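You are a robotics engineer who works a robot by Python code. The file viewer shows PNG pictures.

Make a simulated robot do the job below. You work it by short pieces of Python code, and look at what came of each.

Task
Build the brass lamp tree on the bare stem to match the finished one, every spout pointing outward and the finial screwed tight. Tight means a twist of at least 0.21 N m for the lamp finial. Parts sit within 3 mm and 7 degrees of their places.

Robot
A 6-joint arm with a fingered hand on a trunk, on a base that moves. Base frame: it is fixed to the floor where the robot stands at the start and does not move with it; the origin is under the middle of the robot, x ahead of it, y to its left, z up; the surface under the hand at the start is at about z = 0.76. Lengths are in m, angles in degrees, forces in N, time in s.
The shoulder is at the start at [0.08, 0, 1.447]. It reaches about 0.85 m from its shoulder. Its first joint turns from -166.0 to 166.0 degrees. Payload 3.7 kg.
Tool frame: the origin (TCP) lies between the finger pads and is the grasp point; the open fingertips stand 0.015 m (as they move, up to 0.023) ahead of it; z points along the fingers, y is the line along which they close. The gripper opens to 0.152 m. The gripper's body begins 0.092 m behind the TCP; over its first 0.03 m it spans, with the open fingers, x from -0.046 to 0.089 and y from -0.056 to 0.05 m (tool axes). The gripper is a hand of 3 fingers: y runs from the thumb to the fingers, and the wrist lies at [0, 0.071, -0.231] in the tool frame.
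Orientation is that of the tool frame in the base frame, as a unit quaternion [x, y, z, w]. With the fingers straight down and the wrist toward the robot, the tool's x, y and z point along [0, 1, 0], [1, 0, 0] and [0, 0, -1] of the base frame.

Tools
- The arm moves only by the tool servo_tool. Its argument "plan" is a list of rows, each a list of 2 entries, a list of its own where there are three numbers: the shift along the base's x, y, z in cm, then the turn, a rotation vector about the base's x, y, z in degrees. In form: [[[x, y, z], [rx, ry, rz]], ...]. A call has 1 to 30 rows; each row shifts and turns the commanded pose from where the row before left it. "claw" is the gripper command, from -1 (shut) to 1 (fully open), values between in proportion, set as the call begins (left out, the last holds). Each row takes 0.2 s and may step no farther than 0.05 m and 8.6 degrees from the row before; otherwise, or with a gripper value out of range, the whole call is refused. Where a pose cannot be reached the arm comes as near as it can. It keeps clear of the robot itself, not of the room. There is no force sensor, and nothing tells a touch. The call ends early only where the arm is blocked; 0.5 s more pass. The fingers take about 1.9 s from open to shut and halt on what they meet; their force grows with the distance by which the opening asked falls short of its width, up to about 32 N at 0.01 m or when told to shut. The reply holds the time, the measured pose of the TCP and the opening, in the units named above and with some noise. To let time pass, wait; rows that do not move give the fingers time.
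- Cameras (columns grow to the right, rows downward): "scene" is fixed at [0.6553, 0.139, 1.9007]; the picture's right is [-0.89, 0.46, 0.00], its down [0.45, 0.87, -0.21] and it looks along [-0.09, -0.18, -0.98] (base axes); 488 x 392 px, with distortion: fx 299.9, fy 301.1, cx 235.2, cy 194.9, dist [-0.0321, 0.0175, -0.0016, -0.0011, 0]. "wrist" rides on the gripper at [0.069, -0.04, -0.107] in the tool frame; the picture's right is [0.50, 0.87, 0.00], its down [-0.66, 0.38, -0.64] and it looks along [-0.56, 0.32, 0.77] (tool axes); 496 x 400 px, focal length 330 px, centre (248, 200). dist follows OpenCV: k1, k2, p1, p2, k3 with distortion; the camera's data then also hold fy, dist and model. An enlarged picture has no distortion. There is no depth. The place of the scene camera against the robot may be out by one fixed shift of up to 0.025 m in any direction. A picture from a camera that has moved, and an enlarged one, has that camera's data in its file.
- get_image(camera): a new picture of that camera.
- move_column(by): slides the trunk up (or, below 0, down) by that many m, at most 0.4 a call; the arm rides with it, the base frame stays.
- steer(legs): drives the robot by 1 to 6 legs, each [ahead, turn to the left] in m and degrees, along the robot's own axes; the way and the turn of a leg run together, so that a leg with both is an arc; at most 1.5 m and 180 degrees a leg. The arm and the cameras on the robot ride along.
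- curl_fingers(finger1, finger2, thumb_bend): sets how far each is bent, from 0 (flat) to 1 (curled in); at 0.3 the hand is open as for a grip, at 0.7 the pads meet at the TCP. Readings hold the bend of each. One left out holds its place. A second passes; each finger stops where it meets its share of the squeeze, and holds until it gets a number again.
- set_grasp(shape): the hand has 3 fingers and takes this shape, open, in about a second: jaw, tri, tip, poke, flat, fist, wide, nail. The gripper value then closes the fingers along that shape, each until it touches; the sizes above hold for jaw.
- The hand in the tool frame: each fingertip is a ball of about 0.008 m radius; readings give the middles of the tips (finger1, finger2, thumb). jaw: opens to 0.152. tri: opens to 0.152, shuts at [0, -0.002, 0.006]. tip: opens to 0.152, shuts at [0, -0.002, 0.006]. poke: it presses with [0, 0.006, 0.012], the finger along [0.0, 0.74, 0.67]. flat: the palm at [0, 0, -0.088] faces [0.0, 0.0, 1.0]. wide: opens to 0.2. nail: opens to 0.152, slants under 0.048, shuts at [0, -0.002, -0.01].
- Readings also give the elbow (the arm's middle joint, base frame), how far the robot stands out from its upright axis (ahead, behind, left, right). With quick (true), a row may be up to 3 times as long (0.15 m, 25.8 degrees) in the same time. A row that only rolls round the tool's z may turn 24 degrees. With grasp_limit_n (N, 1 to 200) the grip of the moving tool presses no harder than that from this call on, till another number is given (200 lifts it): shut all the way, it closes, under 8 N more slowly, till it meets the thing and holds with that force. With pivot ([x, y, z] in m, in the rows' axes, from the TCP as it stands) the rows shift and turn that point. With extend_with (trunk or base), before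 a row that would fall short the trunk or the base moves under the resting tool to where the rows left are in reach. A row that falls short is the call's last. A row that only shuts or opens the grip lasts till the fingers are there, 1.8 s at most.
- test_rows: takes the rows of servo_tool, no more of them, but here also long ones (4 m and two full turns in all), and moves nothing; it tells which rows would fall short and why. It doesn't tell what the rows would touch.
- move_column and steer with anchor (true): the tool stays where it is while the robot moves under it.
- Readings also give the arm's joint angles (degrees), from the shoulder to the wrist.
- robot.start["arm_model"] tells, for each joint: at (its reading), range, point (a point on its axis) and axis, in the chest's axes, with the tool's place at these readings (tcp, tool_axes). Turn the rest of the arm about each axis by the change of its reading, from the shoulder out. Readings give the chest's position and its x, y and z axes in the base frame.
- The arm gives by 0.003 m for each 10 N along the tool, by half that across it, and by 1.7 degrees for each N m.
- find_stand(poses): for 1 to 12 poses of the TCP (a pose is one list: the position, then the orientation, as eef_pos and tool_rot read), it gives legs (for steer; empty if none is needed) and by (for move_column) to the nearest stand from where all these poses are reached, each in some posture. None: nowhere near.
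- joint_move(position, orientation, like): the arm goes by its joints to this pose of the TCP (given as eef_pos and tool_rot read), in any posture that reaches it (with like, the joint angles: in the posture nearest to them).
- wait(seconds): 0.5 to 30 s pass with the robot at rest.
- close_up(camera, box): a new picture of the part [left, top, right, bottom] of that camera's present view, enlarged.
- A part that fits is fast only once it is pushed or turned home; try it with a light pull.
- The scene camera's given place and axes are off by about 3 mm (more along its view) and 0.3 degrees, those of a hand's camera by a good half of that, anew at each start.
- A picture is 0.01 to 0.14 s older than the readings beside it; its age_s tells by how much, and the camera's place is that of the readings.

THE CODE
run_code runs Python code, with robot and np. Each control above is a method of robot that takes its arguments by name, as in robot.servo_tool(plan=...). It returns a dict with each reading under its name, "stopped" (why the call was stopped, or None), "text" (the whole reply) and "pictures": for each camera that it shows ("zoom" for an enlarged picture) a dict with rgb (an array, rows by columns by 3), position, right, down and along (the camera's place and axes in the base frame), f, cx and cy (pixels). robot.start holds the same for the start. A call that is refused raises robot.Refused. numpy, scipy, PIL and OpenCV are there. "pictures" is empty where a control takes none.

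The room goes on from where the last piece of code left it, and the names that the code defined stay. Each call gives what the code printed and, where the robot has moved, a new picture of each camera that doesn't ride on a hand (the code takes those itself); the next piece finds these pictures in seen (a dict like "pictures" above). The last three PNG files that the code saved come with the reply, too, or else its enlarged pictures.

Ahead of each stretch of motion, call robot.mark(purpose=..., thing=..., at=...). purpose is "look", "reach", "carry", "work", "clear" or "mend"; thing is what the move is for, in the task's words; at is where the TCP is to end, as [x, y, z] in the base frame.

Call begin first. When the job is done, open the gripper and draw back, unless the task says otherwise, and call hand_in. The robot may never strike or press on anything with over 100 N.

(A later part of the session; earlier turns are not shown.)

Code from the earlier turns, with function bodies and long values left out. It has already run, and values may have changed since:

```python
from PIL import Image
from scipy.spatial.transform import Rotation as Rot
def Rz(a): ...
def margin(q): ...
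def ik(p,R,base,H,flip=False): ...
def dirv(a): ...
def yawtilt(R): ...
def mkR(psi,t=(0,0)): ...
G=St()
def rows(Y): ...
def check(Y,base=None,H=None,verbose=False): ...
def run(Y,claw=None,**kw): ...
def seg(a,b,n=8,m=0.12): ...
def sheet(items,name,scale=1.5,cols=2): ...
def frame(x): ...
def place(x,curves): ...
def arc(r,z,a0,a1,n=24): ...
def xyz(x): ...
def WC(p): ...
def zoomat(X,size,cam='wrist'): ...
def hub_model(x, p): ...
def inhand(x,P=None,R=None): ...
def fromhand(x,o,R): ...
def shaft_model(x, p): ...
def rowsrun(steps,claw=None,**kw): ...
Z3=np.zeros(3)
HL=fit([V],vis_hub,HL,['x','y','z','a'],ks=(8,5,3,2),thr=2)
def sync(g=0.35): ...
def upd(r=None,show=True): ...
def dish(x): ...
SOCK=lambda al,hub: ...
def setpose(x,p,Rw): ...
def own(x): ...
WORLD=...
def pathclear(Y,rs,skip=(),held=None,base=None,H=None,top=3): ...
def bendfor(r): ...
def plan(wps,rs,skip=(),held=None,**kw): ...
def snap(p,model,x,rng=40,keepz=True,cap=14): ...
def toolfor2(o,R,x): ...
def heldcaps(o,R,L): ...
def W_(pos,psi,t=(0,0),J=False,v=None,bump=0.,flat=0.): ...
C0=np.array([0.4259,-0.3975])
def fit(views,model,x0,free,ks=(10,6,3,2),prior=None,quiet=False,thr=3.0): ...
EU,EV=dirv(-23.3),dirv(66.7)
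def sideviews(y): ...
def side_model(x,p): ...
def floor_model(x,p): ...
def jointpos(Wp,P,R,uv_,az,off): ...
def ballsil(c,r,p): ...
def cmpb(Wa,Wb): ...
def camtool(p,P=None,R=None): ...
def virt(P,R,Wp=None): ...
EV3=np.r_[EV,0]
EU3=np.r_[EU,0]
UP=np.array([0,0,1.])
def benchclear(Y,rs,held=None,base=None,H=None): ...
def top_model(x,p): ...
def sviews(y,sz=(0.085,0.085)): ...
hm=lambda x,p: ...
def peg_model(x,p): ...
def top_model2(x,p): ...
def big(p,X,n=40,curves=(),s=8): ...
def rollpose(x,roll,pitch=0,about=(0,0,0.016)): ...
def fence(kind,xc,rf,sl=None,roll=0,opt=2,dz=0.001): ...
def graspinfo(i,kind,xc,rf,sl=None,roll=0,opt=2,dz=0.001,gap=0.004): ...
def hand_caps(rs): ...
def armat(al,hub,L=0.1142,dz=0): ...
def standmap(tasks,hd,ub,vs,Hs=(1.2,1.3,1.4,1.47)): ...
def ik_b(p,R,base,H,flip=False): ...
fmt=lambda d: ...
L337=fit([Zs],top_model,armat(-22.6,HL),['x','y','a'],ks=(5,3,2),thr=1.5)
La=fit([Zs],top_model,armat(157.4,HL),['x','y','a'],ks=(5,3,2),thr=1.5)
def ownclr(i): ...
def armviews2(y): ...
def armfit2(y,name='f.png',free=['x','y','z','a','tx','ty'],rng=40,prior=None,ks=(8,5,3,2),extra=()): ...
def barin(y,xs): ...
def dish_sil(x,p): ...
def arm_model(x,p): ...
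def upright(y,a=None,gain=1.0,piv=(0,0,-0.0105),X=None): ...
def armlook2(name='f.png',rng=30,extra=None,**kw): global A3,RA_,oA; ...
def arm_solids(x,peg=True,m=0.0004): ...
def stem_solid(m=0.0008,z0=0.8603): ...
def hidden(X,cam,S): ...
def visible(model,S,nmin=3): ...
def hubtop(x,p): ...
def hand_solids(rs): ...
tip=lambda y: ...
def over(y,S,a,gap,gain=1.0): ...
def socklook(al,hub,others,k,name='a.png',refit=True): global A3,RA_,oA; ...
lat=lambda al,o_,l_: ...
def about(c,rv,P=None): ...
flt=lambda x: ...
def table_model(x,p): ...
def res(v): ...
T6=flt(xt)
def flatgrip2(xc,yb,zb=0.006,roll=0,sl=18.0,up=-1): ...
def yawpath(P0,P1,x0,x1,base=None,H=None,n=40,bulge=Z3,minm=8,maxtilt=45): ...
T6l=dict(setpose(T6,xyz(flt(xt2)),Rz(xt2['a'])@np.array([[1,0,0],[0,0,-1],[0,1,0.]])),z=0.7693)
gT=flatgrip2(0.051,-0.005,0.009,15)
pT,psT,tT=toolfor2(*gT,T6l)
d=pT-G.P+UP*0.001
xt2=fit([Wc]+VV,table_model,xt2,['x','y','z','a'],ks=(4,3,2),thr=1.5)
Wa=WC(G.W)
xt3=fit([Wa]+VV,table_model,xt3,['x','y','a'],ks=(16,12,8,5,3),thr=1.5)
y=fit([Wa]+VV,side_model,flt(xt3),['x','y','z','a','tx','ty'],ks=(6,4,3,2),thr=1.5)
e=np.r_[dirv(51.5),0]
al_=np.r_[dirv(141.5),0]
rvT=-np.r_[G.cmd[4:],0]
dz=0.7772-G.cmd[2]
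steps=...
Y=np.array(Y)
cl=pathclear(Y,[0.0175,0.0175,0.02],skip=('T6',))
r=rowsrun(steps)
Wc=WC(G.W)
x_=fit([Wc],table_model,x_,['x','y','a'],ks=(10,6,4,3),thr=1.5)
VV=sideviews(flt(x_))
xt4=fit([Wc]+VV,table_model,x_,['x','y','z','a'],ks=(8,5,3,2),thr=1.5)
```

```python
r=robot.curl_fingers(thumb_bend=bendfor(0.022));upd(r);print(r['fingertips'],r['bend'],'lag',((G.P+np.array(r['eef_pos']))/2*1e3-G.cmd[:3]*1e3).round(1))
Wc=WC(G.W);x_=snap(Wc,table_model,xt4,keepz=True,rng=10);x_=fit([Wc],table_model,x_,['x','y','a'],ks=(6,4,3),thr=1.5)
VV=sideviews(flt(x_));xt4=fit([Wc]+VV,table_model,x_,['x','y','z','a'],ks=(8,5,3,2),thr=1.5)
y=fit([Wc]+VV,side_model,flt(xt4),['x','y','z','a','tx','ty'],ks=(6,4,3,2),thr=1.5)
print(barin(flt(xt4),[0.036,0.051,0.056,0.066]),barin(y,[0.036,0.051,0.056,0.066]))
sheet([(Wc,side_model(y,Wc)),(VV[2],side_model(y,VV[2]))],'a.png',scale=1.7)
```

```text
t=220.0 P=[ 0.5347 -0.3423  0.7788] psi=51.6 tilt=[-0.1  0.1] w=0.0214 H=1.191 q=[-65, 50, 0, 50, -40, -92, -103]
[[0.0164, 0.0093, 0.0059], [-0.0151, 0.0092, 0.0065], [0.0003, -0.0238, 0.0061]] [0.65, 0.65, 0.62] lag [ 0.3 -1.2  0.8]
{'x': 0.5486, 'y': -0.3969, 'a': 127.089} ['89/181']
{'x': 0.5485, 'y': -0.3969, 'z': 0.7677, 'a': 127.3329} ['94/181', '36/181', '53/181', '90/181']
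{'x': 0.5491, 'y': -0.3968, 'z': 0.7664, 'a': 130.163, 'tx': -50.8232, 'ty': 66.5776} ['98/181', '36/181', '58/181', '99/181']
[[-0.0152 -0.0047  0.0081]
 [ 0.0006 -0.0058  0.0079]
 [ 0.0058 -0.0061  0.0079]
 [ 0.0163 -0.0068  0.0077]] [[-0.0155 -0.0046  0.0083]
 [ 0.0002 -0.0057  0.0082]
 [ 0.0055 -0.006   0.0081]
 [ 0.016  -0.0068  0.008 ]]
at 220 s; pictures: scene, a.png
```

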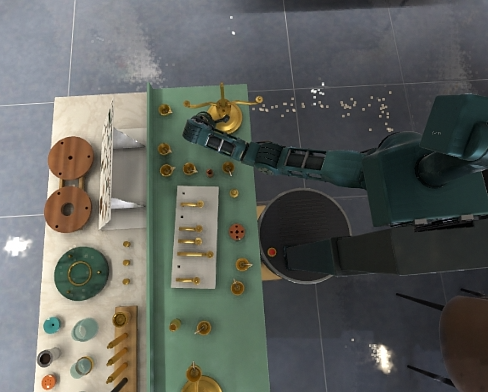

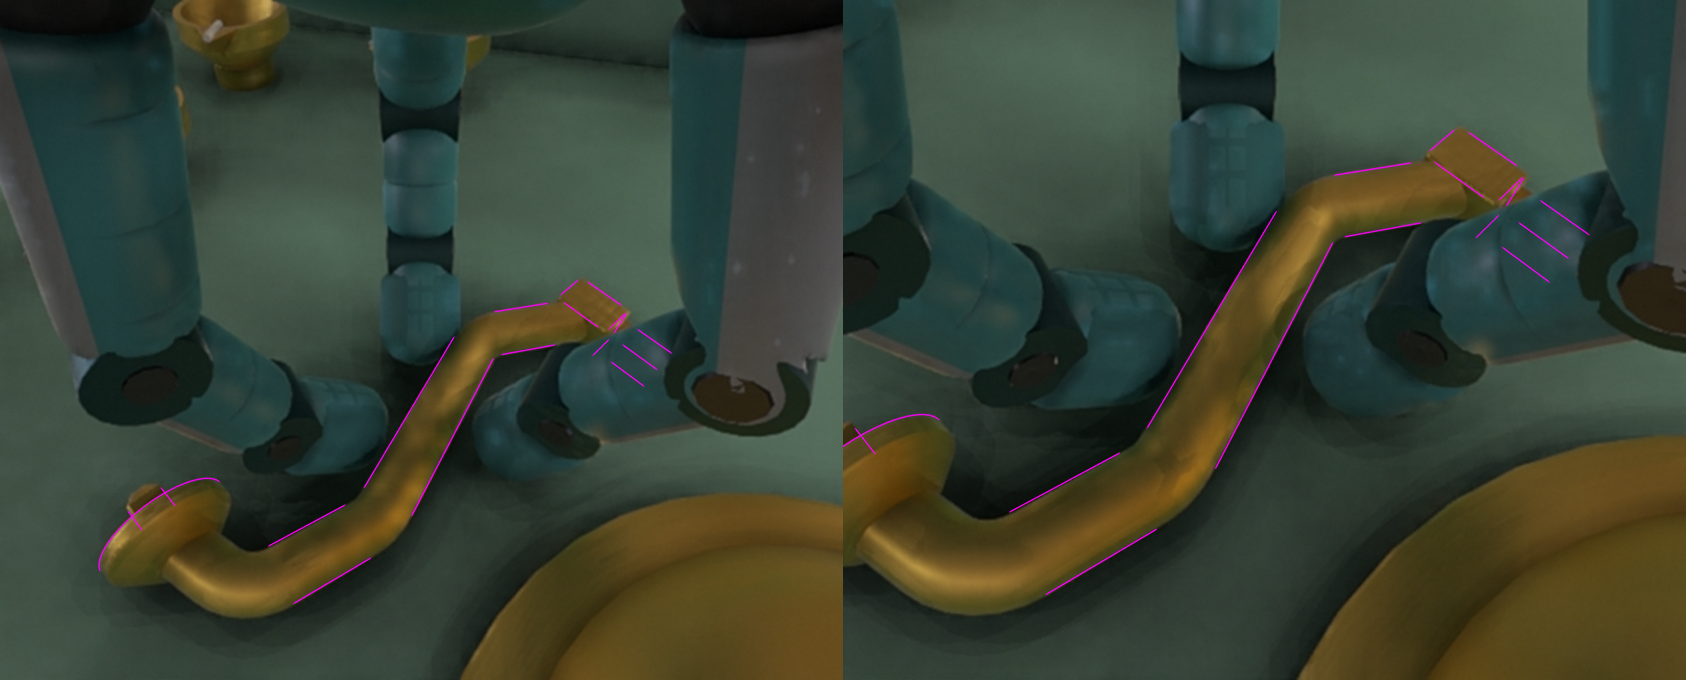

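```python
r=rowsrun([(G.R@[0.0045,0,0.0007],[0,0,2.0])]);print(r['fingertips'])
r=robot.curl_fingers(thumb_bend=bendfor(0.0100));upd(r);print(r['fingertips'],r['bend'],'lag',((G.P+np.array(r['eef_pos']))/2*1e3-G.cmd[:3]*1e3).round(1))
Wa=WC(G.W);VV=sideviews(flt(xt4))
x_=snap(VV[2],table_model,dict(xt4,a=xt4['a']-2),keepz=True,rng=25);x_=fit([Wa]+VV,table_model,x_,['x','y','a'],ks=(16,12,8,5,3),thr=1.5)
y=fit([Wa]+VV,side_model,flt(x_),['x','y','z','a','tx','ty'],ks=(6,4,3,2),thr=1.5)
print(barin(y,[0.04,0.055,0.07]))
sheet([(Wa,side_model(y,Wa)),(VV[2],side_model(y,VV[2]))],'a.png',scale=1.7)
```

```text
t=220.6 P=[ 0.5321 -0.3367  0.7761] psi=53.6 tilt=[-0.1  0.2] w=0.0214 H=1.191 q=[-64, 48, 0, 54, -39, -92, -106]
  cmd [ 0.5315 -0.3382  0.7765 53.5524 -0.     -0.    ] lag mm [ 0.5  0.4 -0.1]
[[0.0164, 0.0093, 0.0059], [-0.0151, 0.0092, 0.0065], [0.0003, -0.0238, 0.0061]]
t=221.8 P=[ 0.5318 -0.3395  0.7769] psi=53.4 tilt=[-0.2  0.2] w=0.0129 H=1.191 q=[-64, 48, 0, 54, -39, -92, -106]
[[0.0162, 0.0096, 0.0075], [-0.0161, 0.0098, 0.0072], [-0.0001, -0.0139, 0.0073]] [0.64, 0.64, 0.68] lag [ 0.6 -1.1  0.4]
{'x': 0.5508, 'y': -0.3939, 'a': 127.3128} ['45/181', '12/181', '32/181', '43/181']
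{'x': 0.5531, 'y': -0.3937, 'z': 0.765, 'a': 130.9738, 'tx': -52.4252, 'ty': 67.151} ['65/186', '15/186', '41/186', '67/186']
[[-0.0162 -0.0012  0.0081]
 [-0.0004 -0.002   0.0077]
 [ 0.0153 -0.0027  0.0074]]
at 222 s; pictures: scene, a.png
```

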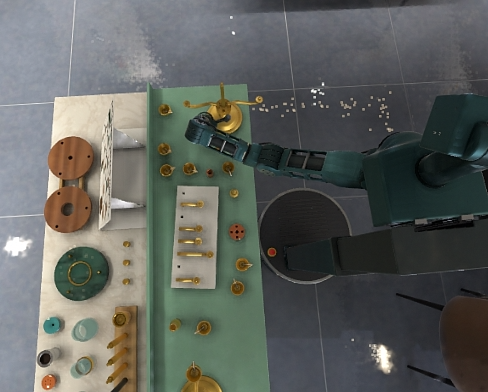

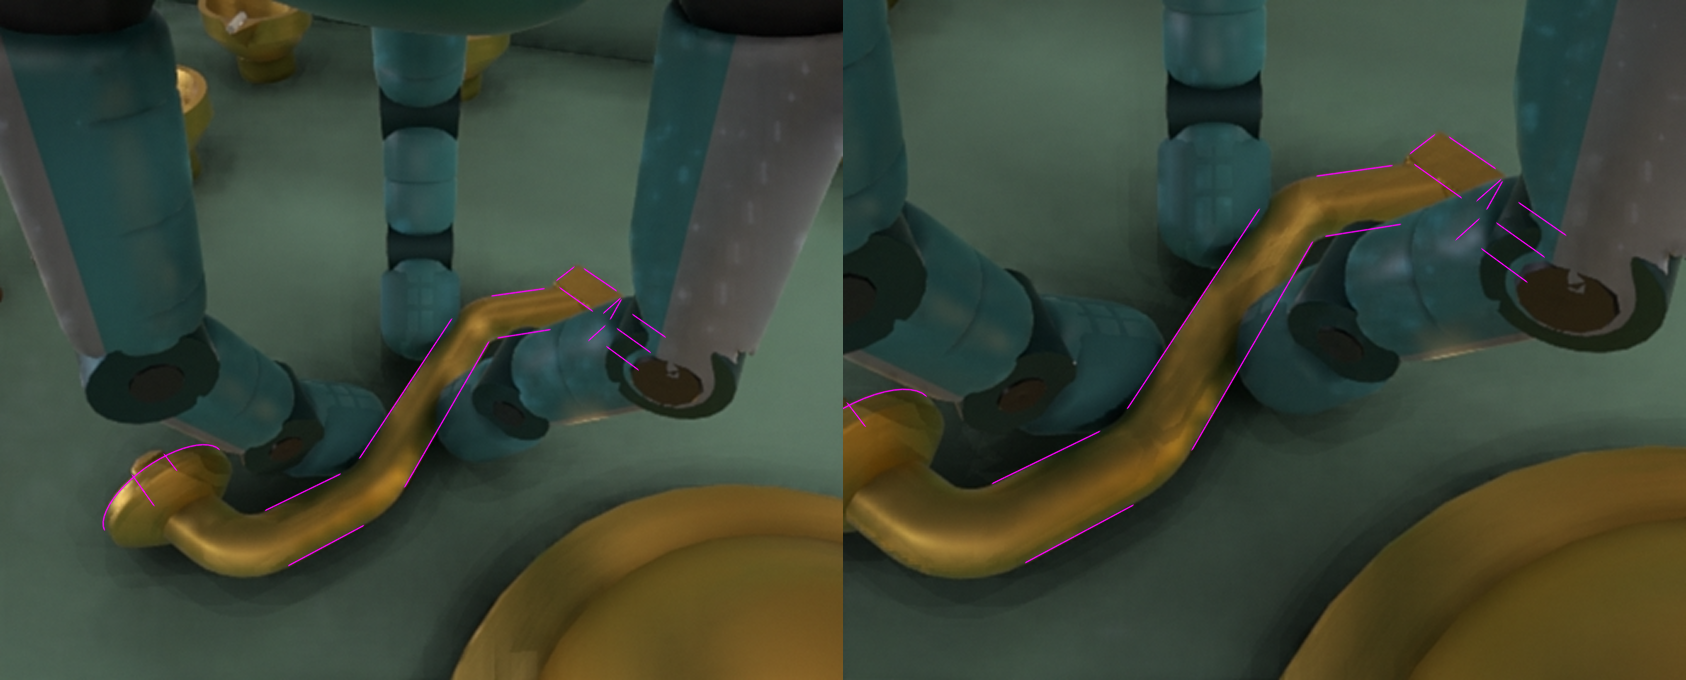

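```python
oA,RA_=inhand(y);A3=dict(y)
pI,psI,tI=toolfor2(oA,RA_,armat(67.4,HL))
robot.mark(purpose='carry',thing='long arm',at=[float(x) for x in pI])
r=rowsrun([(UP*0.004,Z3),(UP*0.01+e*0.003,Z3),(UP*0.014+e*0.004,Z3)]);print(r['fingertips'])
Wb=WC(G.W);y=fromhand(A3,oA,RA_);VV=sideviews(y);y=fit([Wb]+VV,side_model,y,['x','y','z','a','tx','ty'],ks=(8,6,4,3,2),thr=1.5);print(barin(y,[0.04,0.055,0.07]))
oA,RA_=inhand(y);A3=dict(y);WORLD.pop('T6')
sheet([(Wb,side_model(y,Wb)),cmpb(Wa,Wb)],'a.png',scale=1.5)
HE=heldcaps(oA,RA_,0.1142);RS=[0.019,0.019,0.014]
pI,psI,tI=toolfor2(oA,RA_,armat(67.4,HL));print(pI,psI,tI)
hov=pI+UP*0.034+EV3*0.004
for H in (1.19,1.24,1.28): print(H,margin(ik(hov,mkR(psI,tI),G.base,H)),margin(ik(pI,mkR(psI,tI),G.base,H)))
c0=G.cmd
wps=[W_(c0[:3]+UP*0.09+EV3*0.04,c0[3],c0[4:]),W_(hov+EV3*0.06+UP*0.01,psI,tI,J=True),W_(hov,psI,tI,v=0.025)]
Y,ok,c=plan(wps,RS,held=HE,blend=1.0);benchclear(Y,RS,HE);print(Y[::2].round(3));print(robot.test_rows(plan=rows(Y)[:30])['text'])
```

```text
t=222.9 P=[ 0.5369 -0.3333  0.805 ] psi=53.5 tilt=[-0.3  0.1] w=0.013 H=1.191 q=[-65, 48, 0, 59, -40, -97, -109]
  cmd [ 0.5359 -0.3327  0.8045 53.5524 -0.     -0.    ] lag mm [ 0.1 -0.3 -0.2]
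[[0.0171, 0.0105, 0.0063], [-0.0161, 0.0098, 0.0072], [0.0002, -0.0135, 0.0051]]
{'x': 0.5584, 'y': -0.3874, 'z': 0.798, 'a': 126.7937, 'tx': -55.9274, 'ty': 71.6071} ['73/186', '20/186', '42/186', '66/186']
[[-0.0162 -0.0008  0.0082]
 [-0.0005 -0.0015  0.0084]
 [ 0.0153 -0.0022  0.0086]]
[ 0.4473 -0.3241  0.8765] -6.022413772171774 [-33.3116 -84.3031]
1.19 29.894637118869895 35.498206879683096
1.24 38.15838691215053 43.63765443877065
1.28 44.68108583036587 50.06992615913762
rows 17 min margin 5.8 end margin 30.0 max joint step 8.7 max tilt 90.6
  clear mm [(8.2, 'hubL', 'held', 17), (8.4, 'stem', 'held', 17), (16.3, 'L157', 'held', 17)]
  bench (0.022, 'held', 0)
[[  0.536  -0.333   0.805  53.552  -0.     -0.   ]
 [  0.547  -0.307   0.866  52.802  -0.043  -2.229]
 [  0.547  -0.31    0.852  47.019  -0.831 -17.532]
 [  0.541  -0.314   0.834  40.131  -2.797 -32.351]
 [  0.533  -0.31    0.834  32.008  -6.357 -46.498]
 [  0.52   -0.301   0.848  22.491 -11.846 -59.724]
 [  0.502  -0.288   0.875  11.292 -19.626 -71.623]
 [  0.477  -0.277   0.908  -1.844 -29.893 -81.718]
 [  0.453  -0.311   0.912  -5.968 -33.267 -84.273]]
every row is in reach
fingertips at the last pose, as now bent (base frame): [[0.462, -0.306, 0.915], [0.45, -0.336, 0.925], [0.453, -0.326, 0.898]]
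at 223 s; pictures: scene, a.png
```

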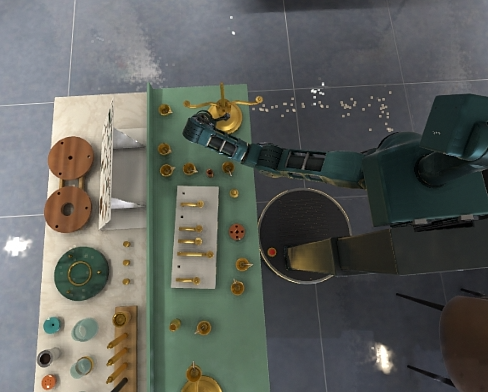

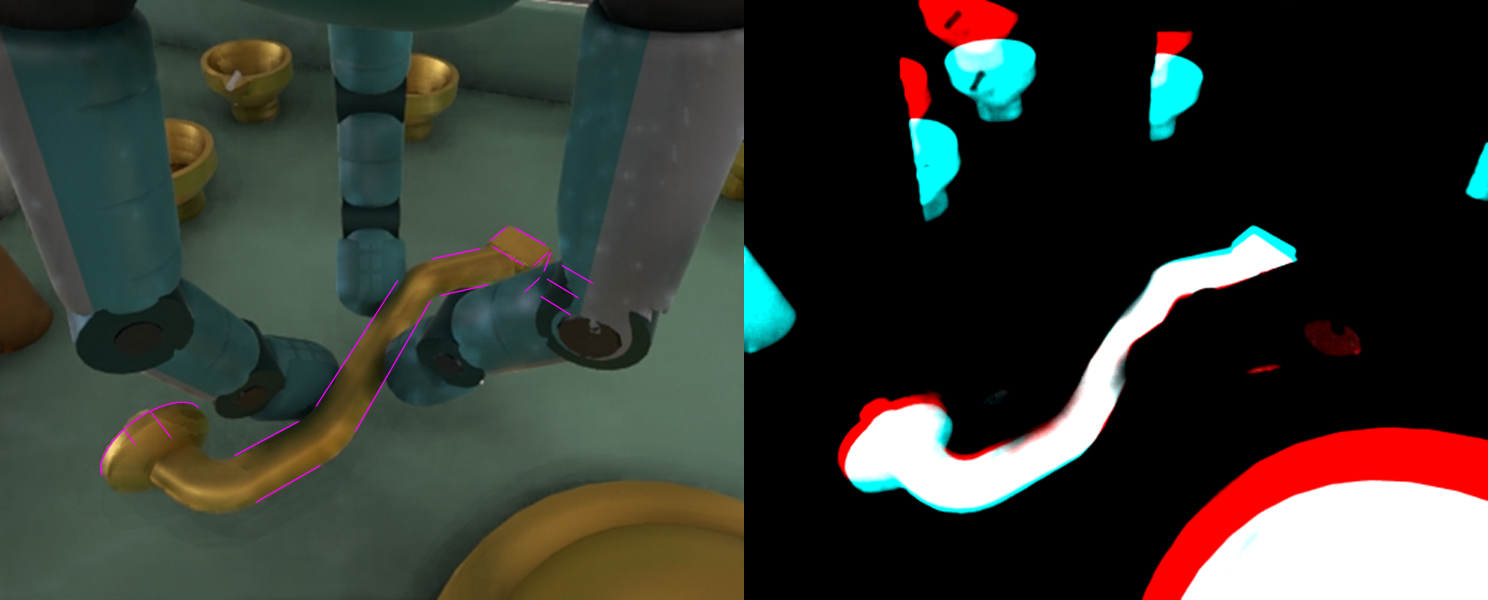

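```python
wps=[W_(c0[:3]+UP*0.05+EV3*0.025,c0[3]-8,np.array(tI)*0.15),W_(hov+EV3*0.045+EU3*0.01+UP*0.008,psI,tI),W_(hov,psI,tI,v=0.02)]
Y,ok,c=plan(wps,RS,held=HE,blend=1.0);bc=benchclear(Y,RS,HE);assert ok and c>5
r=run(Y);sync();print(r['fingertips'],'reach' in r['text'])
Wc=WC(G.W);y=fromhand(A3,oA,RA_);VV=sideviews(y);y=fit([Wc]+VV,side_model,y,['x','y','z','a','tx','ty'],ks=(8,6,4,3,2),thr=1.5);print(barin(y,[0.04,0.055,0.07]),own(y))
oA,RA_=inhand(y);A3=dict(y)
Zs=zoomat(np.r_[C0+0.06*EV,0.88],0.2,'scene')
sheet([(Wc,side_model(y,Wc)+hub_model(HL,Wc)+arm_model(La,Wc)),(Zs,top_model2(y,Zs)+hub_model(dict(HL,bottom=0),Zs)),VV[0],Zs],'a.png',scale=1.7)
```

```text
rows 17 min margin 3.6 end margin 30.0 max joint step 11.5 max tilt 90.6
  clear mm [(8.2, 'hubL', 'held', 17), (8.4, 'stem', 'held', 17), (16.3, 'L157', 'held', 17)]
  bench (0.022, 'held', 0)
t=226.6 P=[ 0.4465 -0.3232  0.9097] psi=-6.2 tilt=[-33.7 -84.2] w=0.013 H=1.191 q=[-27, 11, 0, 112, 38, -85, -60]
  lag mm/deg [-1.8 -2.3 -0.4] [-0.06 -0.21  0.11]
[[0.0171, 0.0105, 0.0063], [-0.0161, 0.0098, 0.0072], [0.0002, -0.0135, 0.0051]] False
{'x': 0.4323, 'y': -0.3777, 'z': 0.8936, 'a': 66.9884, 'tx': 0.3376, 'ty': 1.1793} ['53/186', '19/186', '36/186', '52/186']
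[[-0.0162 -0.0008  0.0084]
 [-0.0005 -0.0015  0.0085]
 [ 0.0153 -0.0022  0.0087]] [1.22 0.15]
at 227 s; pictures: scene, a.png
```

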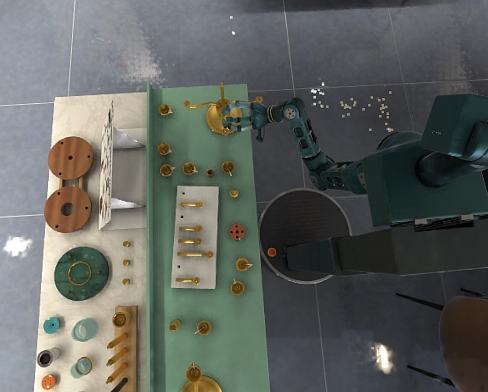

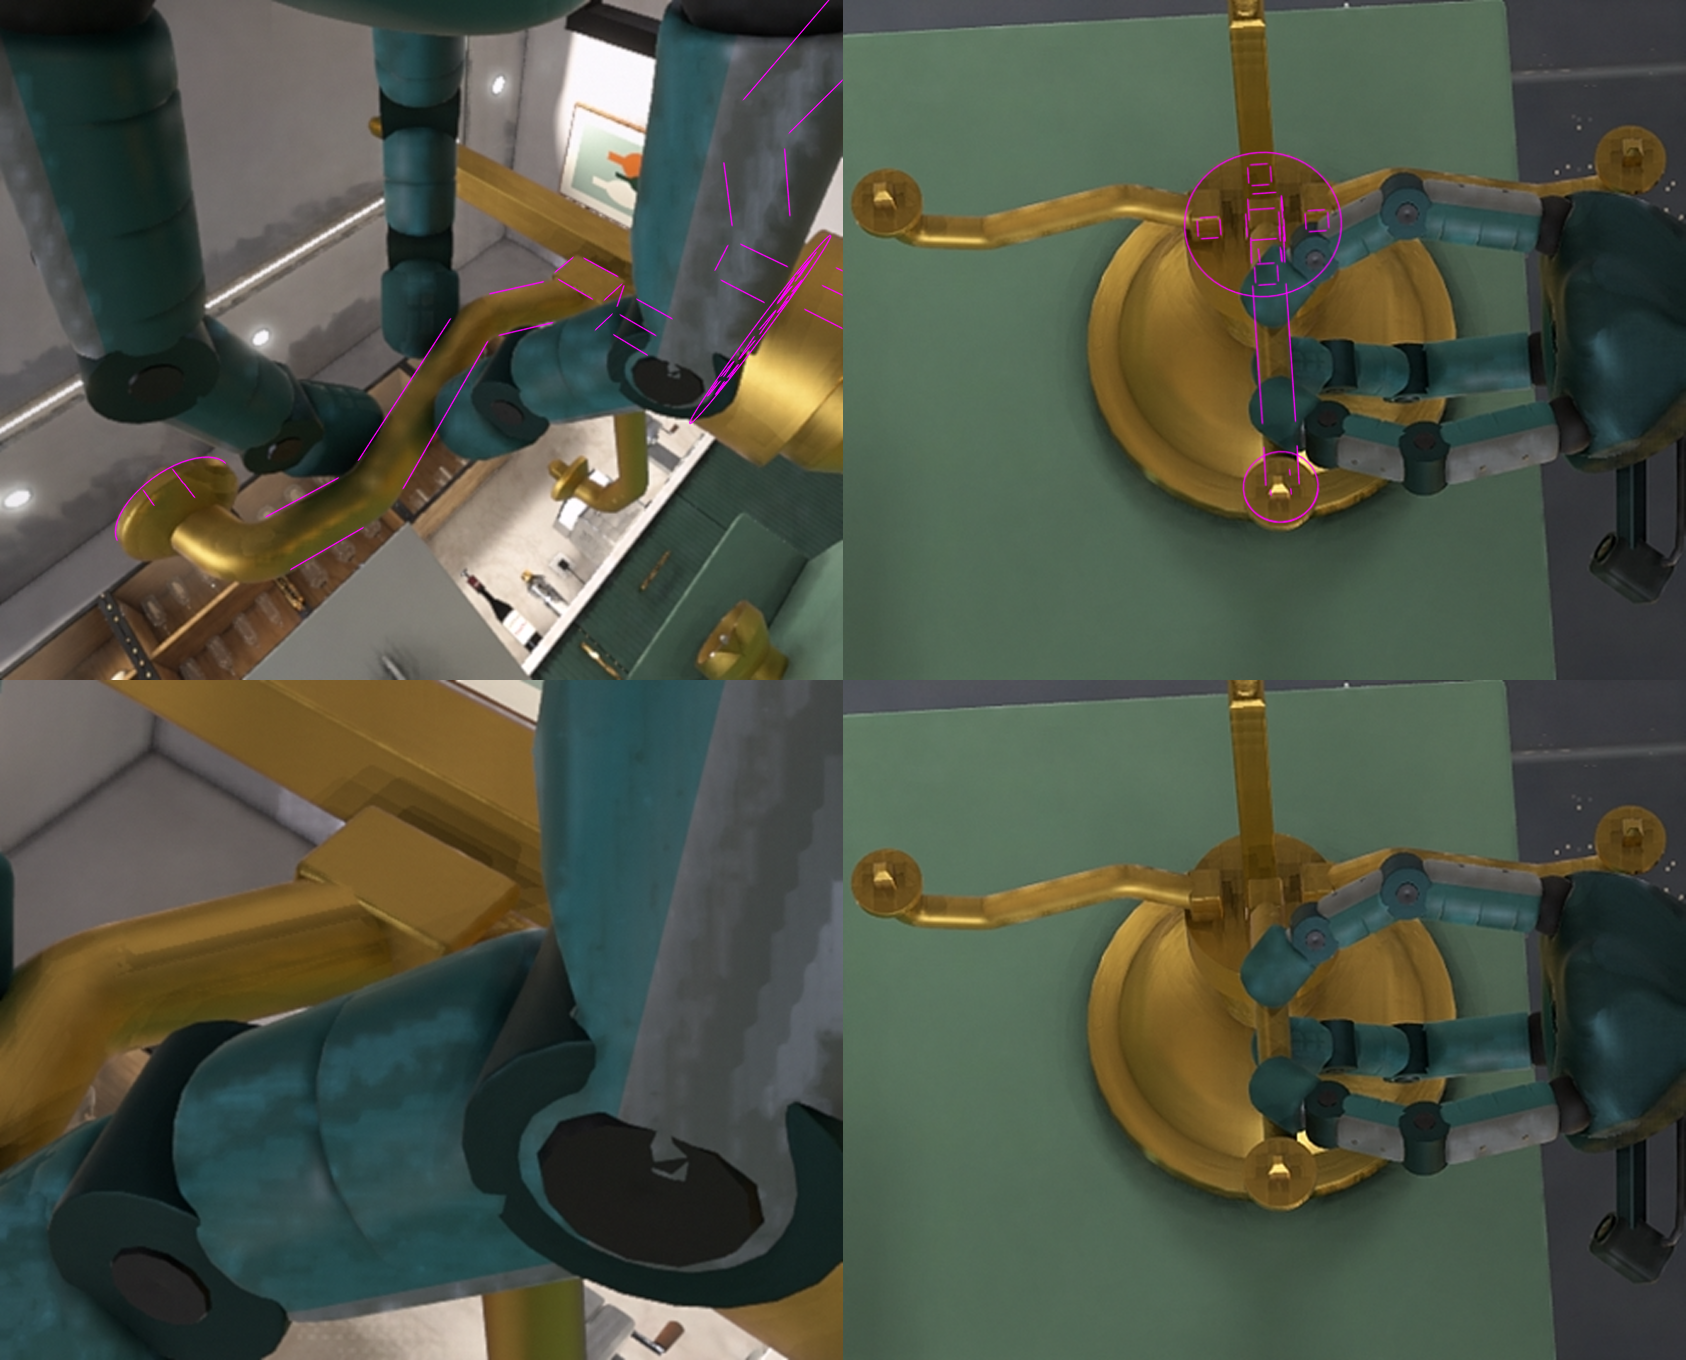

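```python
def cyl_sil(c,R,z0,z1,p,n=12):
    d=np.array(c)-p['position'][:2];D=np.linalg.norm(d);a=np.degrees(np.arctan2(-d[1],-d[0]));b=np.degrees(np.arccos(R/D))
    return [seg([*(c+R*dirv(a+s*b)),z0],[*(c+R*dirv(a+s*b)),z1],n,0.05) for s in (1,-1)],a,b
def lamp_side(x,p):
    c=np.array([x['x'],x['y']]);dz=x['z']-0.8603;cs,a,b=cyl_sil(c,0.0298,0.8395+dz,0.8595+dz,p)
    O=np.r_[c,dz];cs+=[O+arc(0.0296,0.8603,a-b,a+b,40),O+arc(0.0296,0.8385,a-b,a+b,40)]
    cs+=shaft_model(dict(x=c[0],y=c[1],w=0.0117,a=-22.6,z0=0.885,z1=0.99),p)
    for k in x.get('arms',()): cs+=place(dict(k,x=k['x']+c[0]-C0[0],y=k['y']+c[1]-C0[1],z=k['z']+dz),dish_sil(k,p))
    return cs
def shifted(V,d): q={k:v for k,v in V.items()};q['position']=np.array(V['position'])+d;return q
Wl=[zoomat(np.r_[C0,0.85],0.08),zoomat(np.r_[C0,0.93],0.1),zoomat(dish(L337),0.07)]
ms=visible(lamp_side,arm_solids(y)+hand_solids(RS))
X0=dict(x=C0[0],y=C0[1],z=0.8603);X=fit(Wl[:2],ms,X0,['x','y','z'],ks=(14,10,6,4,3,2),thr=1.5,prior={'x':0.002,'y':0.002,'z':0.003});off=np.array([X['x']-C0[0],X['y']-C0[1],X['z']-0.8603]);print('lamp seen at offset mm',off*1e3)
VVc=[shifted(V,-off) for V in [Wc]+VV]
yc=dict(y,x=y['x']-off[0],y=y['y']-off[1],z=y['z']-off[2])
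def both_model(x,p): return arm_model(dict(x,peg=0),p) if p['position'][2]>1.8 else side_model(x,p)
ys=snap(Zs,both_model,yc,keepz=True,rng=8);ys=fit([Zs],both_model,ys,['x','y','a'],ks=(5,3,2),thr=1.5);print(xyz(ys)-xyz(yc))
Zs['wt']=2.0;yj=fit([Zs]+VVc[1:],both_model,ys,['x','y','z','a','tx','ty'],ks=(8,5,3,2),thr=1.5);print(own(yj))
for nm,k in (('wrist',yc),('scene',ys),('both',yj)):
    e_=tip(k)-SOCK(67.4,HL);print(nm,'out %.1f left %.1f up %.1f'%(e_[:2]@dirv(67.4)*1e3,e_[:2]@dirv(157.4)*1e3,e_[2]*1e3),round(k['a'],1),own(k))
sheet([(Wl[0],ms(X,Wl[0])),(Wl[1],ms(X,Wl[1])),(VVc[1],both_model(yj,VVc[1])),(VVc[3],both_model(yj,VVc[3]))],'a.png',scale=1.5)
o,R=frame(yj);Image.fromarray(np.concatenate([big(Zs,o+R@[0.005,0,0.01],36),big(Zs,o+R@[0.005,0,0.01],36,both_model(yj,Zs)+hubtop(HL,Zs)),big(Zs,o+R@[0.105,0,0.03],36,both_model(yj,Zs))],1)).save('b.png')
```

```text
{'x': 0.426, 'y': -0.3995, 'z': 0.8607} ['19/78', '11/78']
lamp seen at offset mm [ 0.0598 -1.975   0.4003]
{'x': 0.4328, 'y': -0.3759, 'a': 66.6593} ['92/182']
[ 0.0005 -0.0002  0.    ]
{'x': 0.4326, 'y': -0.376, 'z': 0.8937, 'a': 66.7263, 'tx': 0.3371, 'ty': 1.8309} ['85/182', '26/186', '17/186', '50/186']
[1.82 0.41]
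wrist out 2.2 left 2.9 up 11.9 67.0 [1.22 0.15]
scene out 2.3 left 2.4 up 11.9 66.7 [1.22 0.16]
both out 1.9 left 2.7 up 12.5 66.7 [1.82 0.41]
at 227 s; pictures: a.png, b.png
```

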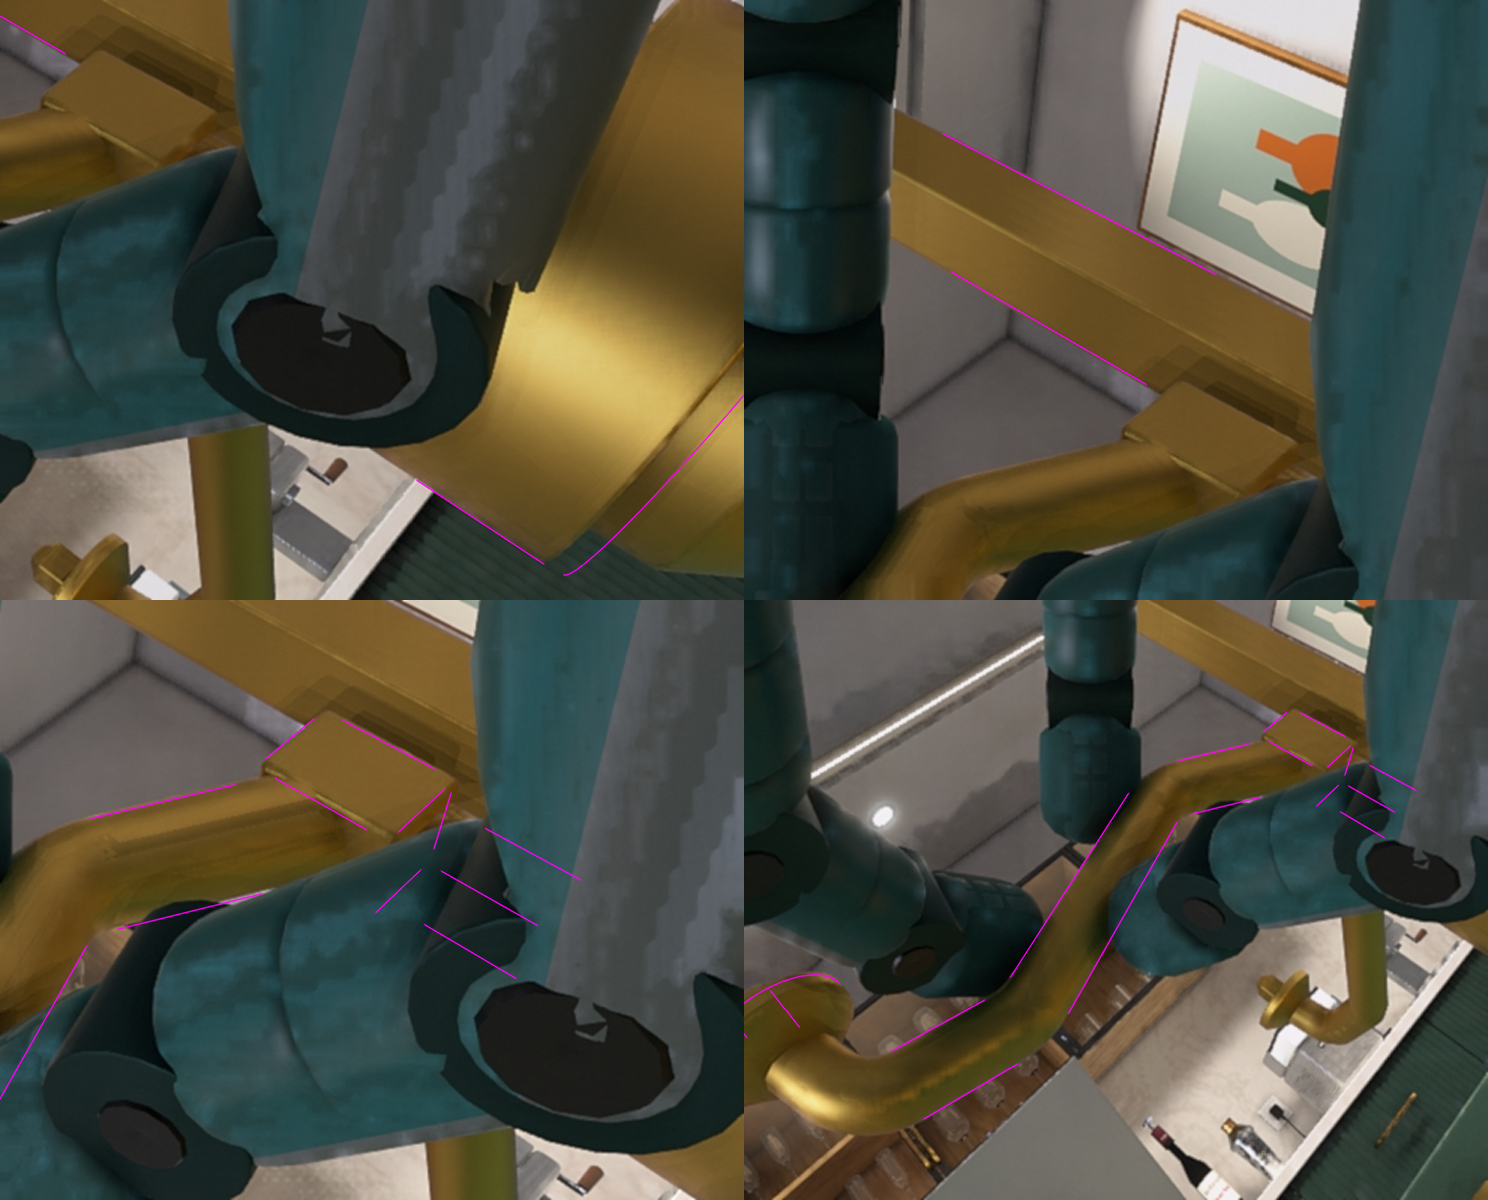

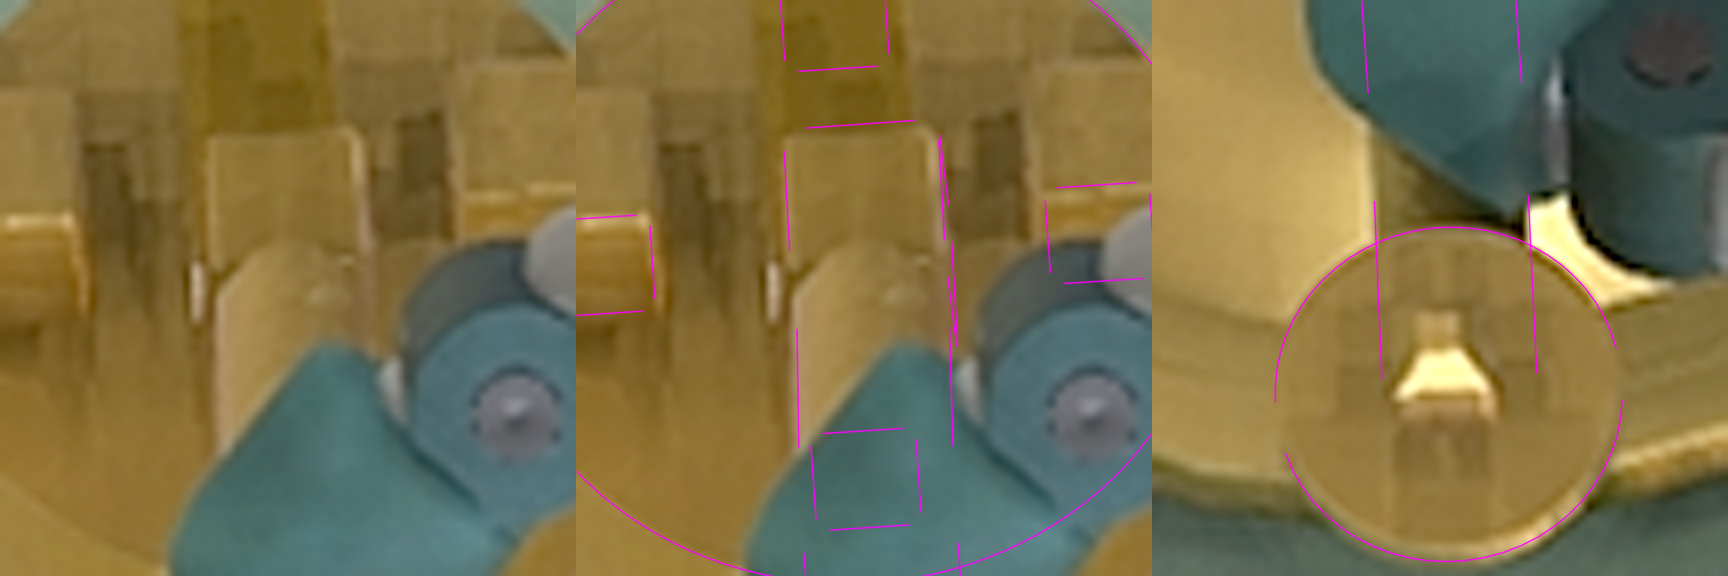

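```python
def fixmove(y,al,out,left,dz,roll,pitch,dyaw):
    """take out the given errors of the held arm, turning about its peg's tip (y in the frame of G.P)"""
    rv=-(np.r_[dirv(al),0]*roll+np.r_[dirv(al+90),0]*pitch+UP*dyaw);c=tip(y)
    return about(c,rv,G.P)-lat(al,out,left)+UP*dz,rv
d,rv=fixmove(y,67.4,1.9,2.5,-0.0085,1.5,0.3,-0.6)
r=rowsrun([(d*[0.6,0.6,0.4],rv*0.6),(d*[0.4,0.4,0.4],rv*0.4),(d*[0,0,0.2],Z3)]);print(r['fingertips'])
def sidelook():
    global oA,RA_,A3,Zs,yj,y
    Wc=WC(G.W);y=fromhand(A3,oA,RA_);VV=sideviews(y);y=fit([Wc]+VV,side_model,y,['x','y','z','a','tx','ty'],ks=(6,4,3,2),thr=1.5,prior={'tx':1,'ty':1})
    o2,Rn=inhand(y);print('  in-hand change mm',((o2-oA)*1e3).round(1),'deg',Rot.from_matrix(RA_.T@Rn).as_rotvec(degrees=True).round(1),'own',own(y),barin(y,[0.055]));oA,RA_=o2,Rn;A3=dict(y)
    Zs=zoomat(np.r_[C0+0.06*EV,0.88],0.2,'scene');Wl=[zoomat(np.r_[C0,0.85],0.08),zoomat(np.r_[C0,0.93],0.1)]
    ms=visible(lamp_side,arm_solids(y)+hand_solids(RS));X=fit(Wl,ms,dict(x=C0[0],y=C0[1]-0.002,z=0.862),['x','y','z'],ks=(14,10,6,4,3,2),thr=1.5,prior={'x':0.002,'y':0.002,'z':0.003});off=np.array([X['x']-C0[0],X['y']-C0[1],X['z']-0.8603+(0.8385-0.8395)]);print('lamp offset mm',off*1e3)
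    yc=dict(y,x=y['x']-off[0],y=y['y']-off[1],z=y['z']-off[2]);ys=fit([Zs],both_model,yc,['x','y','a'],ks=(4,3,2),thr=1.5)
    for nm,k in (('wrist',yc),('scene',ys)):
        e_=tip(k)-SOCK(67.4,HL);print(nm,'out %.1f left %.1f up %.1f'%(e_[:2]@dirv(67.4)*1e3,e_[:2]@dirv(157.4)*1e3,e_[2]*1e3),round(k['a'],1),own(k))
    sheet([(Wl[0],ms(X,Wl[0])),(VV[0],side_model(y,VV[0]))],'a.png',scale=1.5)
    o,R=frame(ys);Image.fromarray(np.concatenate([big(Zs,o+R@[0.005,0,0.01],36),big(Zs,o+R@[0.005,0,0.01],36,both_model(ys,Zs)+hubtop(HL,Zs))],1)).save('b.png')
sidelook()
```

```text
t=227.6 P=[ 0.4479 -0.3244  0.9   ] psi=-6.0 tilt=[-33.3 -85.6] w=0.013 H=1.191 q=[-27, 10, 0, 110, 40, -82, -62]
  cmd [  0.4483  -0.3236   0.902   -5.7167 -33.0506 -86.0117] lag mm [-0.2 -0.7 -2.4]
[[0.0171, 0.0105, 0.0063], [-0.0161, 0.0098, 0.0072], [0.0002, -0.0135, 0.0051]]
{'x': 0.4347, 'y': -0.3795, 'z': 0.8839, 'a': 67.956, 'tx': -0.3215, 'ty': -0.1866} ['70/181', '22/181', '31/181', '54/181']
  in-hand change mm [-0.4  0.2  0.3] deg [-0.3  0.5  0.4] own [-0.29  0.23] [[-0.0006 -0.0017  0.0084]]
{'x': 0.426, 'y': -0.3971, 'z': 0.8626} ['6/37', '17/37']
lamp offset mm [0.0665 0.4394 1.2935]
{'x': 0.434, 'y': -0.3793, 'a': 67.1488} ['78/168']
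wrist out -0.8 left -1.4 up 1.3 68.0 [-0.29  0.23]
scene out -0.4 left -0.6 up 1.3 67.1 [-0.3   0.22]
at 228 s; pictures: scene, a.png, b.png
```

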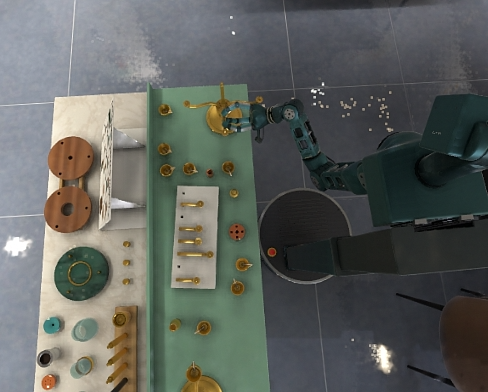

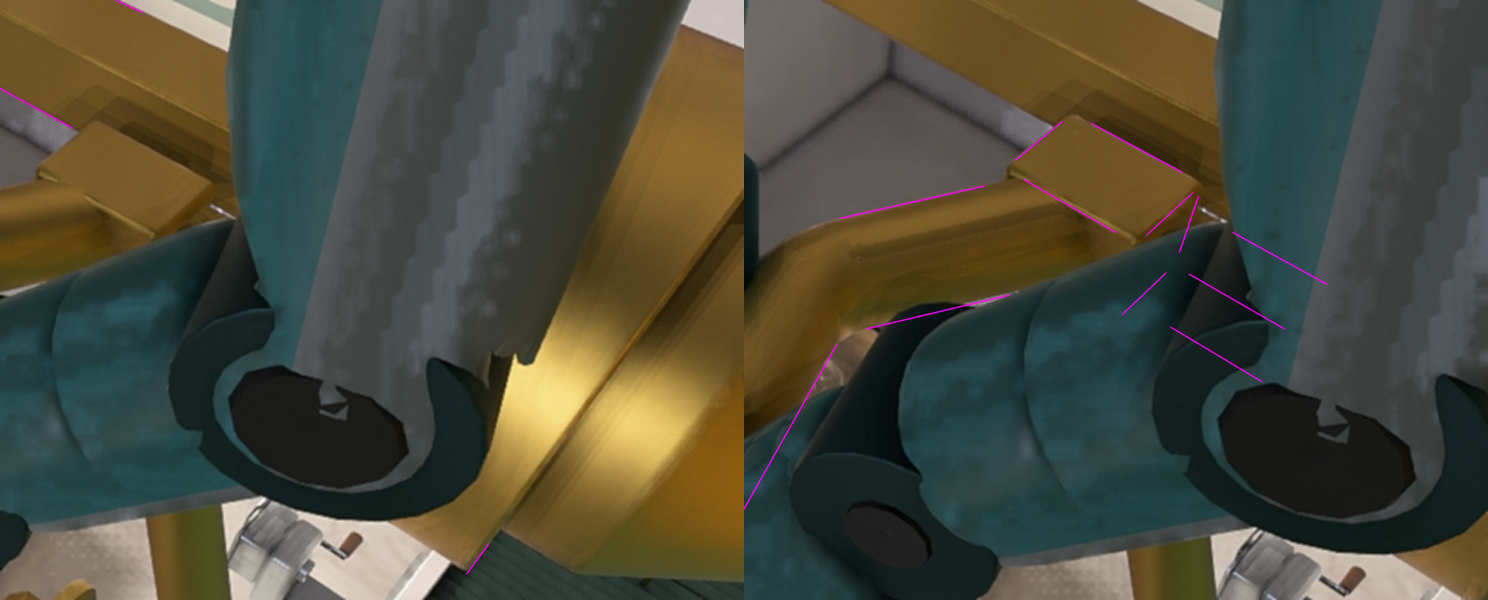

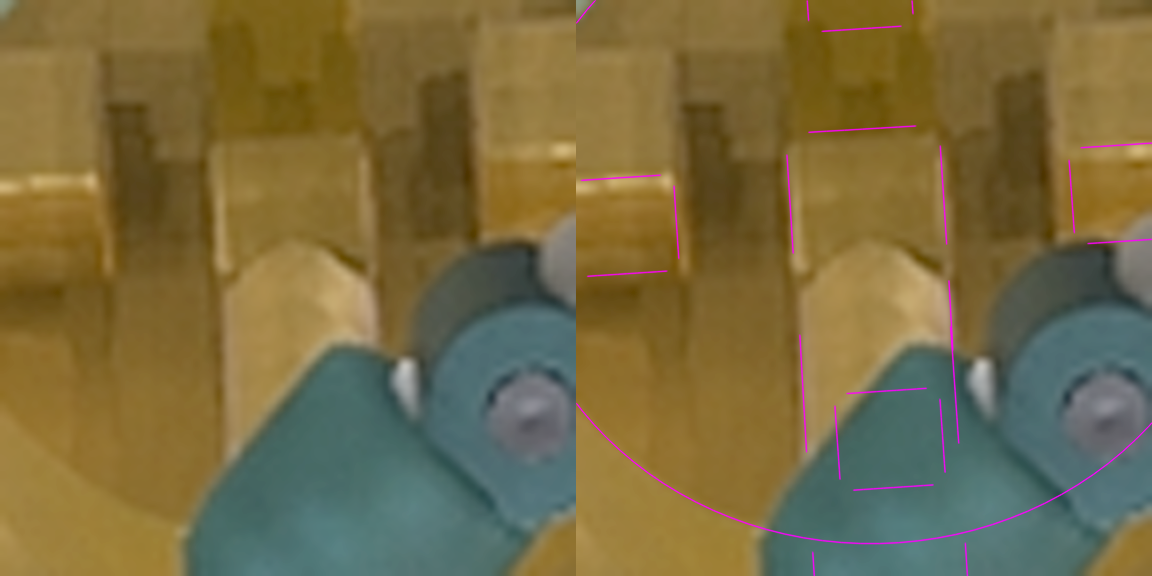

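```python
robot.mark(purpose='work',thing='long arm',at=[float(x) for x in G.cmd[:3]-[0,0,0.023]])
Wb=WC(G.W)
r=rowsrun([(lat(67.4,0.3,0.3)-UP*0.002,Z3),(-UP*0.0025,Z3)]);print(r['fingertips'])
sidelook()
```

```text
t=228.5 P=[ 0.448  -0.3239  0.8973] psi=-5.8 tilt=[-33.3 -85.7] w=0.0138 H=1.191 q=[-27, 10, 0, 109, 40, -82, -63]
  cmd [  0.4481  -0.3232   0.8975  -5.7167 -33.0506 -86.0117] lag mm [-0.5  0.3 -1.1]
[[0.0157, 0.0093, 0.0054], [-0.0161, 0.0098, 0.0072], [-0.0006, -0.0156, 0.0074]]
{'x': 0.4351, 'y': -0.3794, 'z': 0.8813, 'a': 67.5773, 'tx': -1.1906, 'ty': -0.5764} ['57/186', '27/186', '36/186', '58/186']
  in-hand change mm [-0.2 -0.2  0.3] deg [-0.6  0.4 -0.4] own [-0.99  0.88] [[-0.0006 -0.0023  0.0089]]
{'x': 0.4266, 'y': -0.3978, 'z': 0.8619} ['7/27', '14/27']
lamp offset mm [ 0.745  -0.3105  0.6406]
{'x': 0.4347, 'y': -0.3777, 'a': 67.61} ['101/182']
wrist out -0.4 left -1.2 up -0.6 67.6 [-0.99  0.88]
scene out 1.0 left -0.9 up -0.6 67.6 [-0.99  0.88]
at 228 s; pictures: scene, a.png, b.png
```

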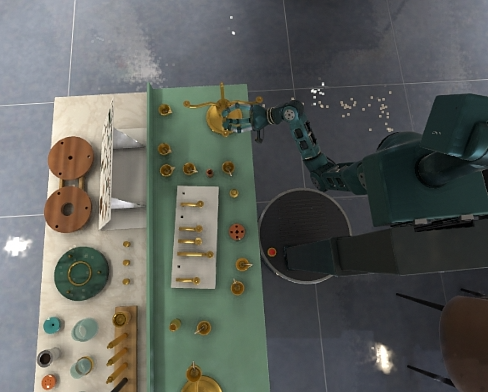

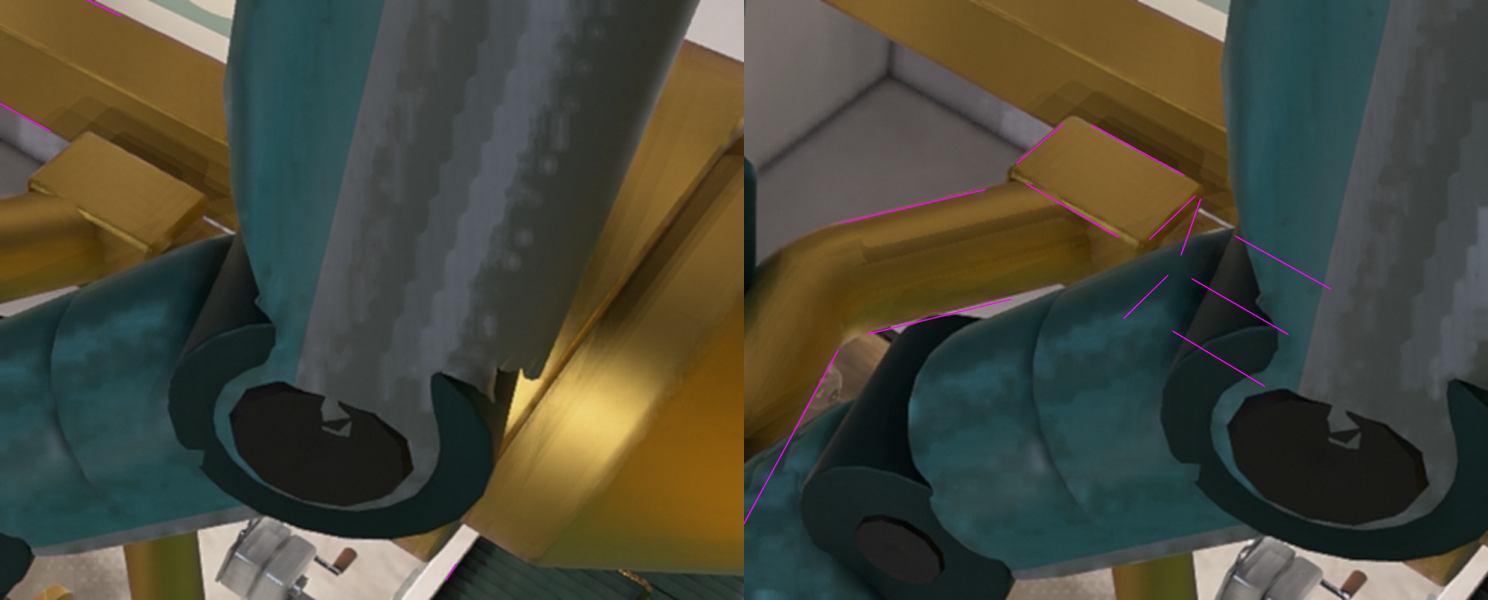

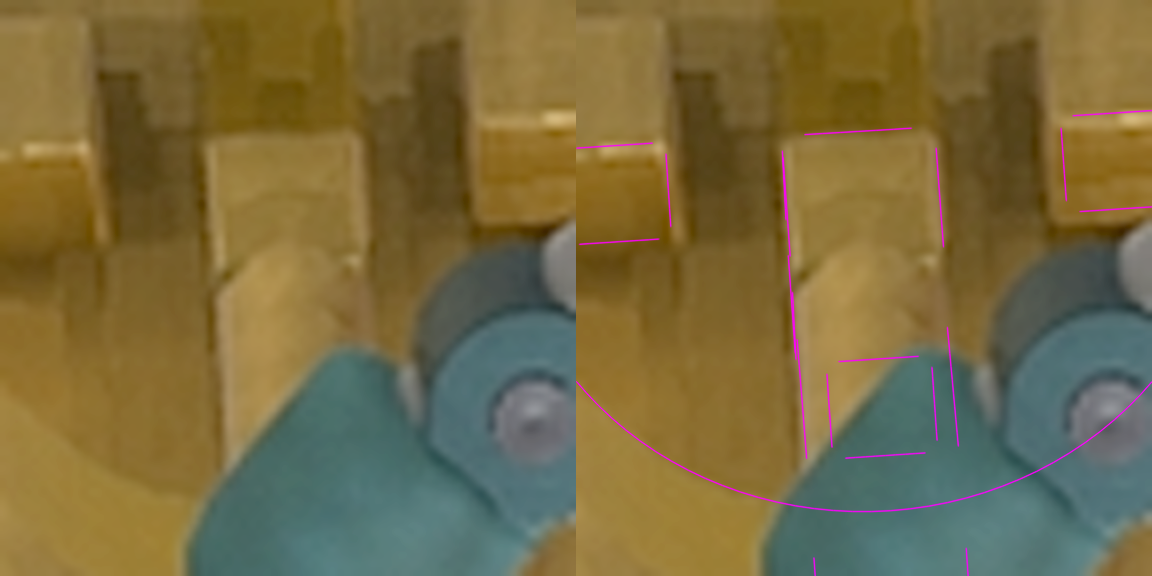

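```python
r=rowsrun([(lat(67.4,-0.3,0.4)-UP*0.0015,Z3),(-UP*0.0015,Z3)]);print(r['fingertips'])
sidelook()
```

```text
t=229.4 P=[ 0.447  -0.3238  0.8939] psi=-6.0 tilt=[-33.3 -85.6] w=0.013 H=1.191 q=[-27, 10, 0, 109, 40, -81, -63]
  cmd [  0.4476  -0.3233   0.8945  -5.7167 -33.0506 -86.0117] lag mm [-0.2 -0.1 -0.6]
[[0.0169, 0.01, 0.0078], [-0.0161, 0.0098, 0.0072], [-0.0005, -0.0124, 0.0051]]
{'x': 0.4378, 'y': -0.3822, 'z': 0.88, 'a': 66.1717, 'tx': -0.6745, 'ty': -0.4665} ['24/186', '11/186', '11/186', '27/186']
  in-hand change mm [-2.   1.7  4.7] deg [ 0.2 -0.2 -1.4] own [-0.7   0.43] [[-0.0027 -0.0005  0.015 ]]
{'x': 0.4258, 'y': -0.3975, 'z': 0.862} ['2/21', '15/21']
lamp offset mm [-0.1139 -0.0484  0.7   ]
{'x': 0.4383, 'y': -0.3805, 'a': 66.0415} ['75/182']
wrist out -1.7 left -5.5 up -2.0 66.2 [-0.7   0.43]
scene out -0.0 left -5.2 up -2.0 66.0 [-0.7   0.43]
at 229 s; pictures: scene, a.png, b.png
```

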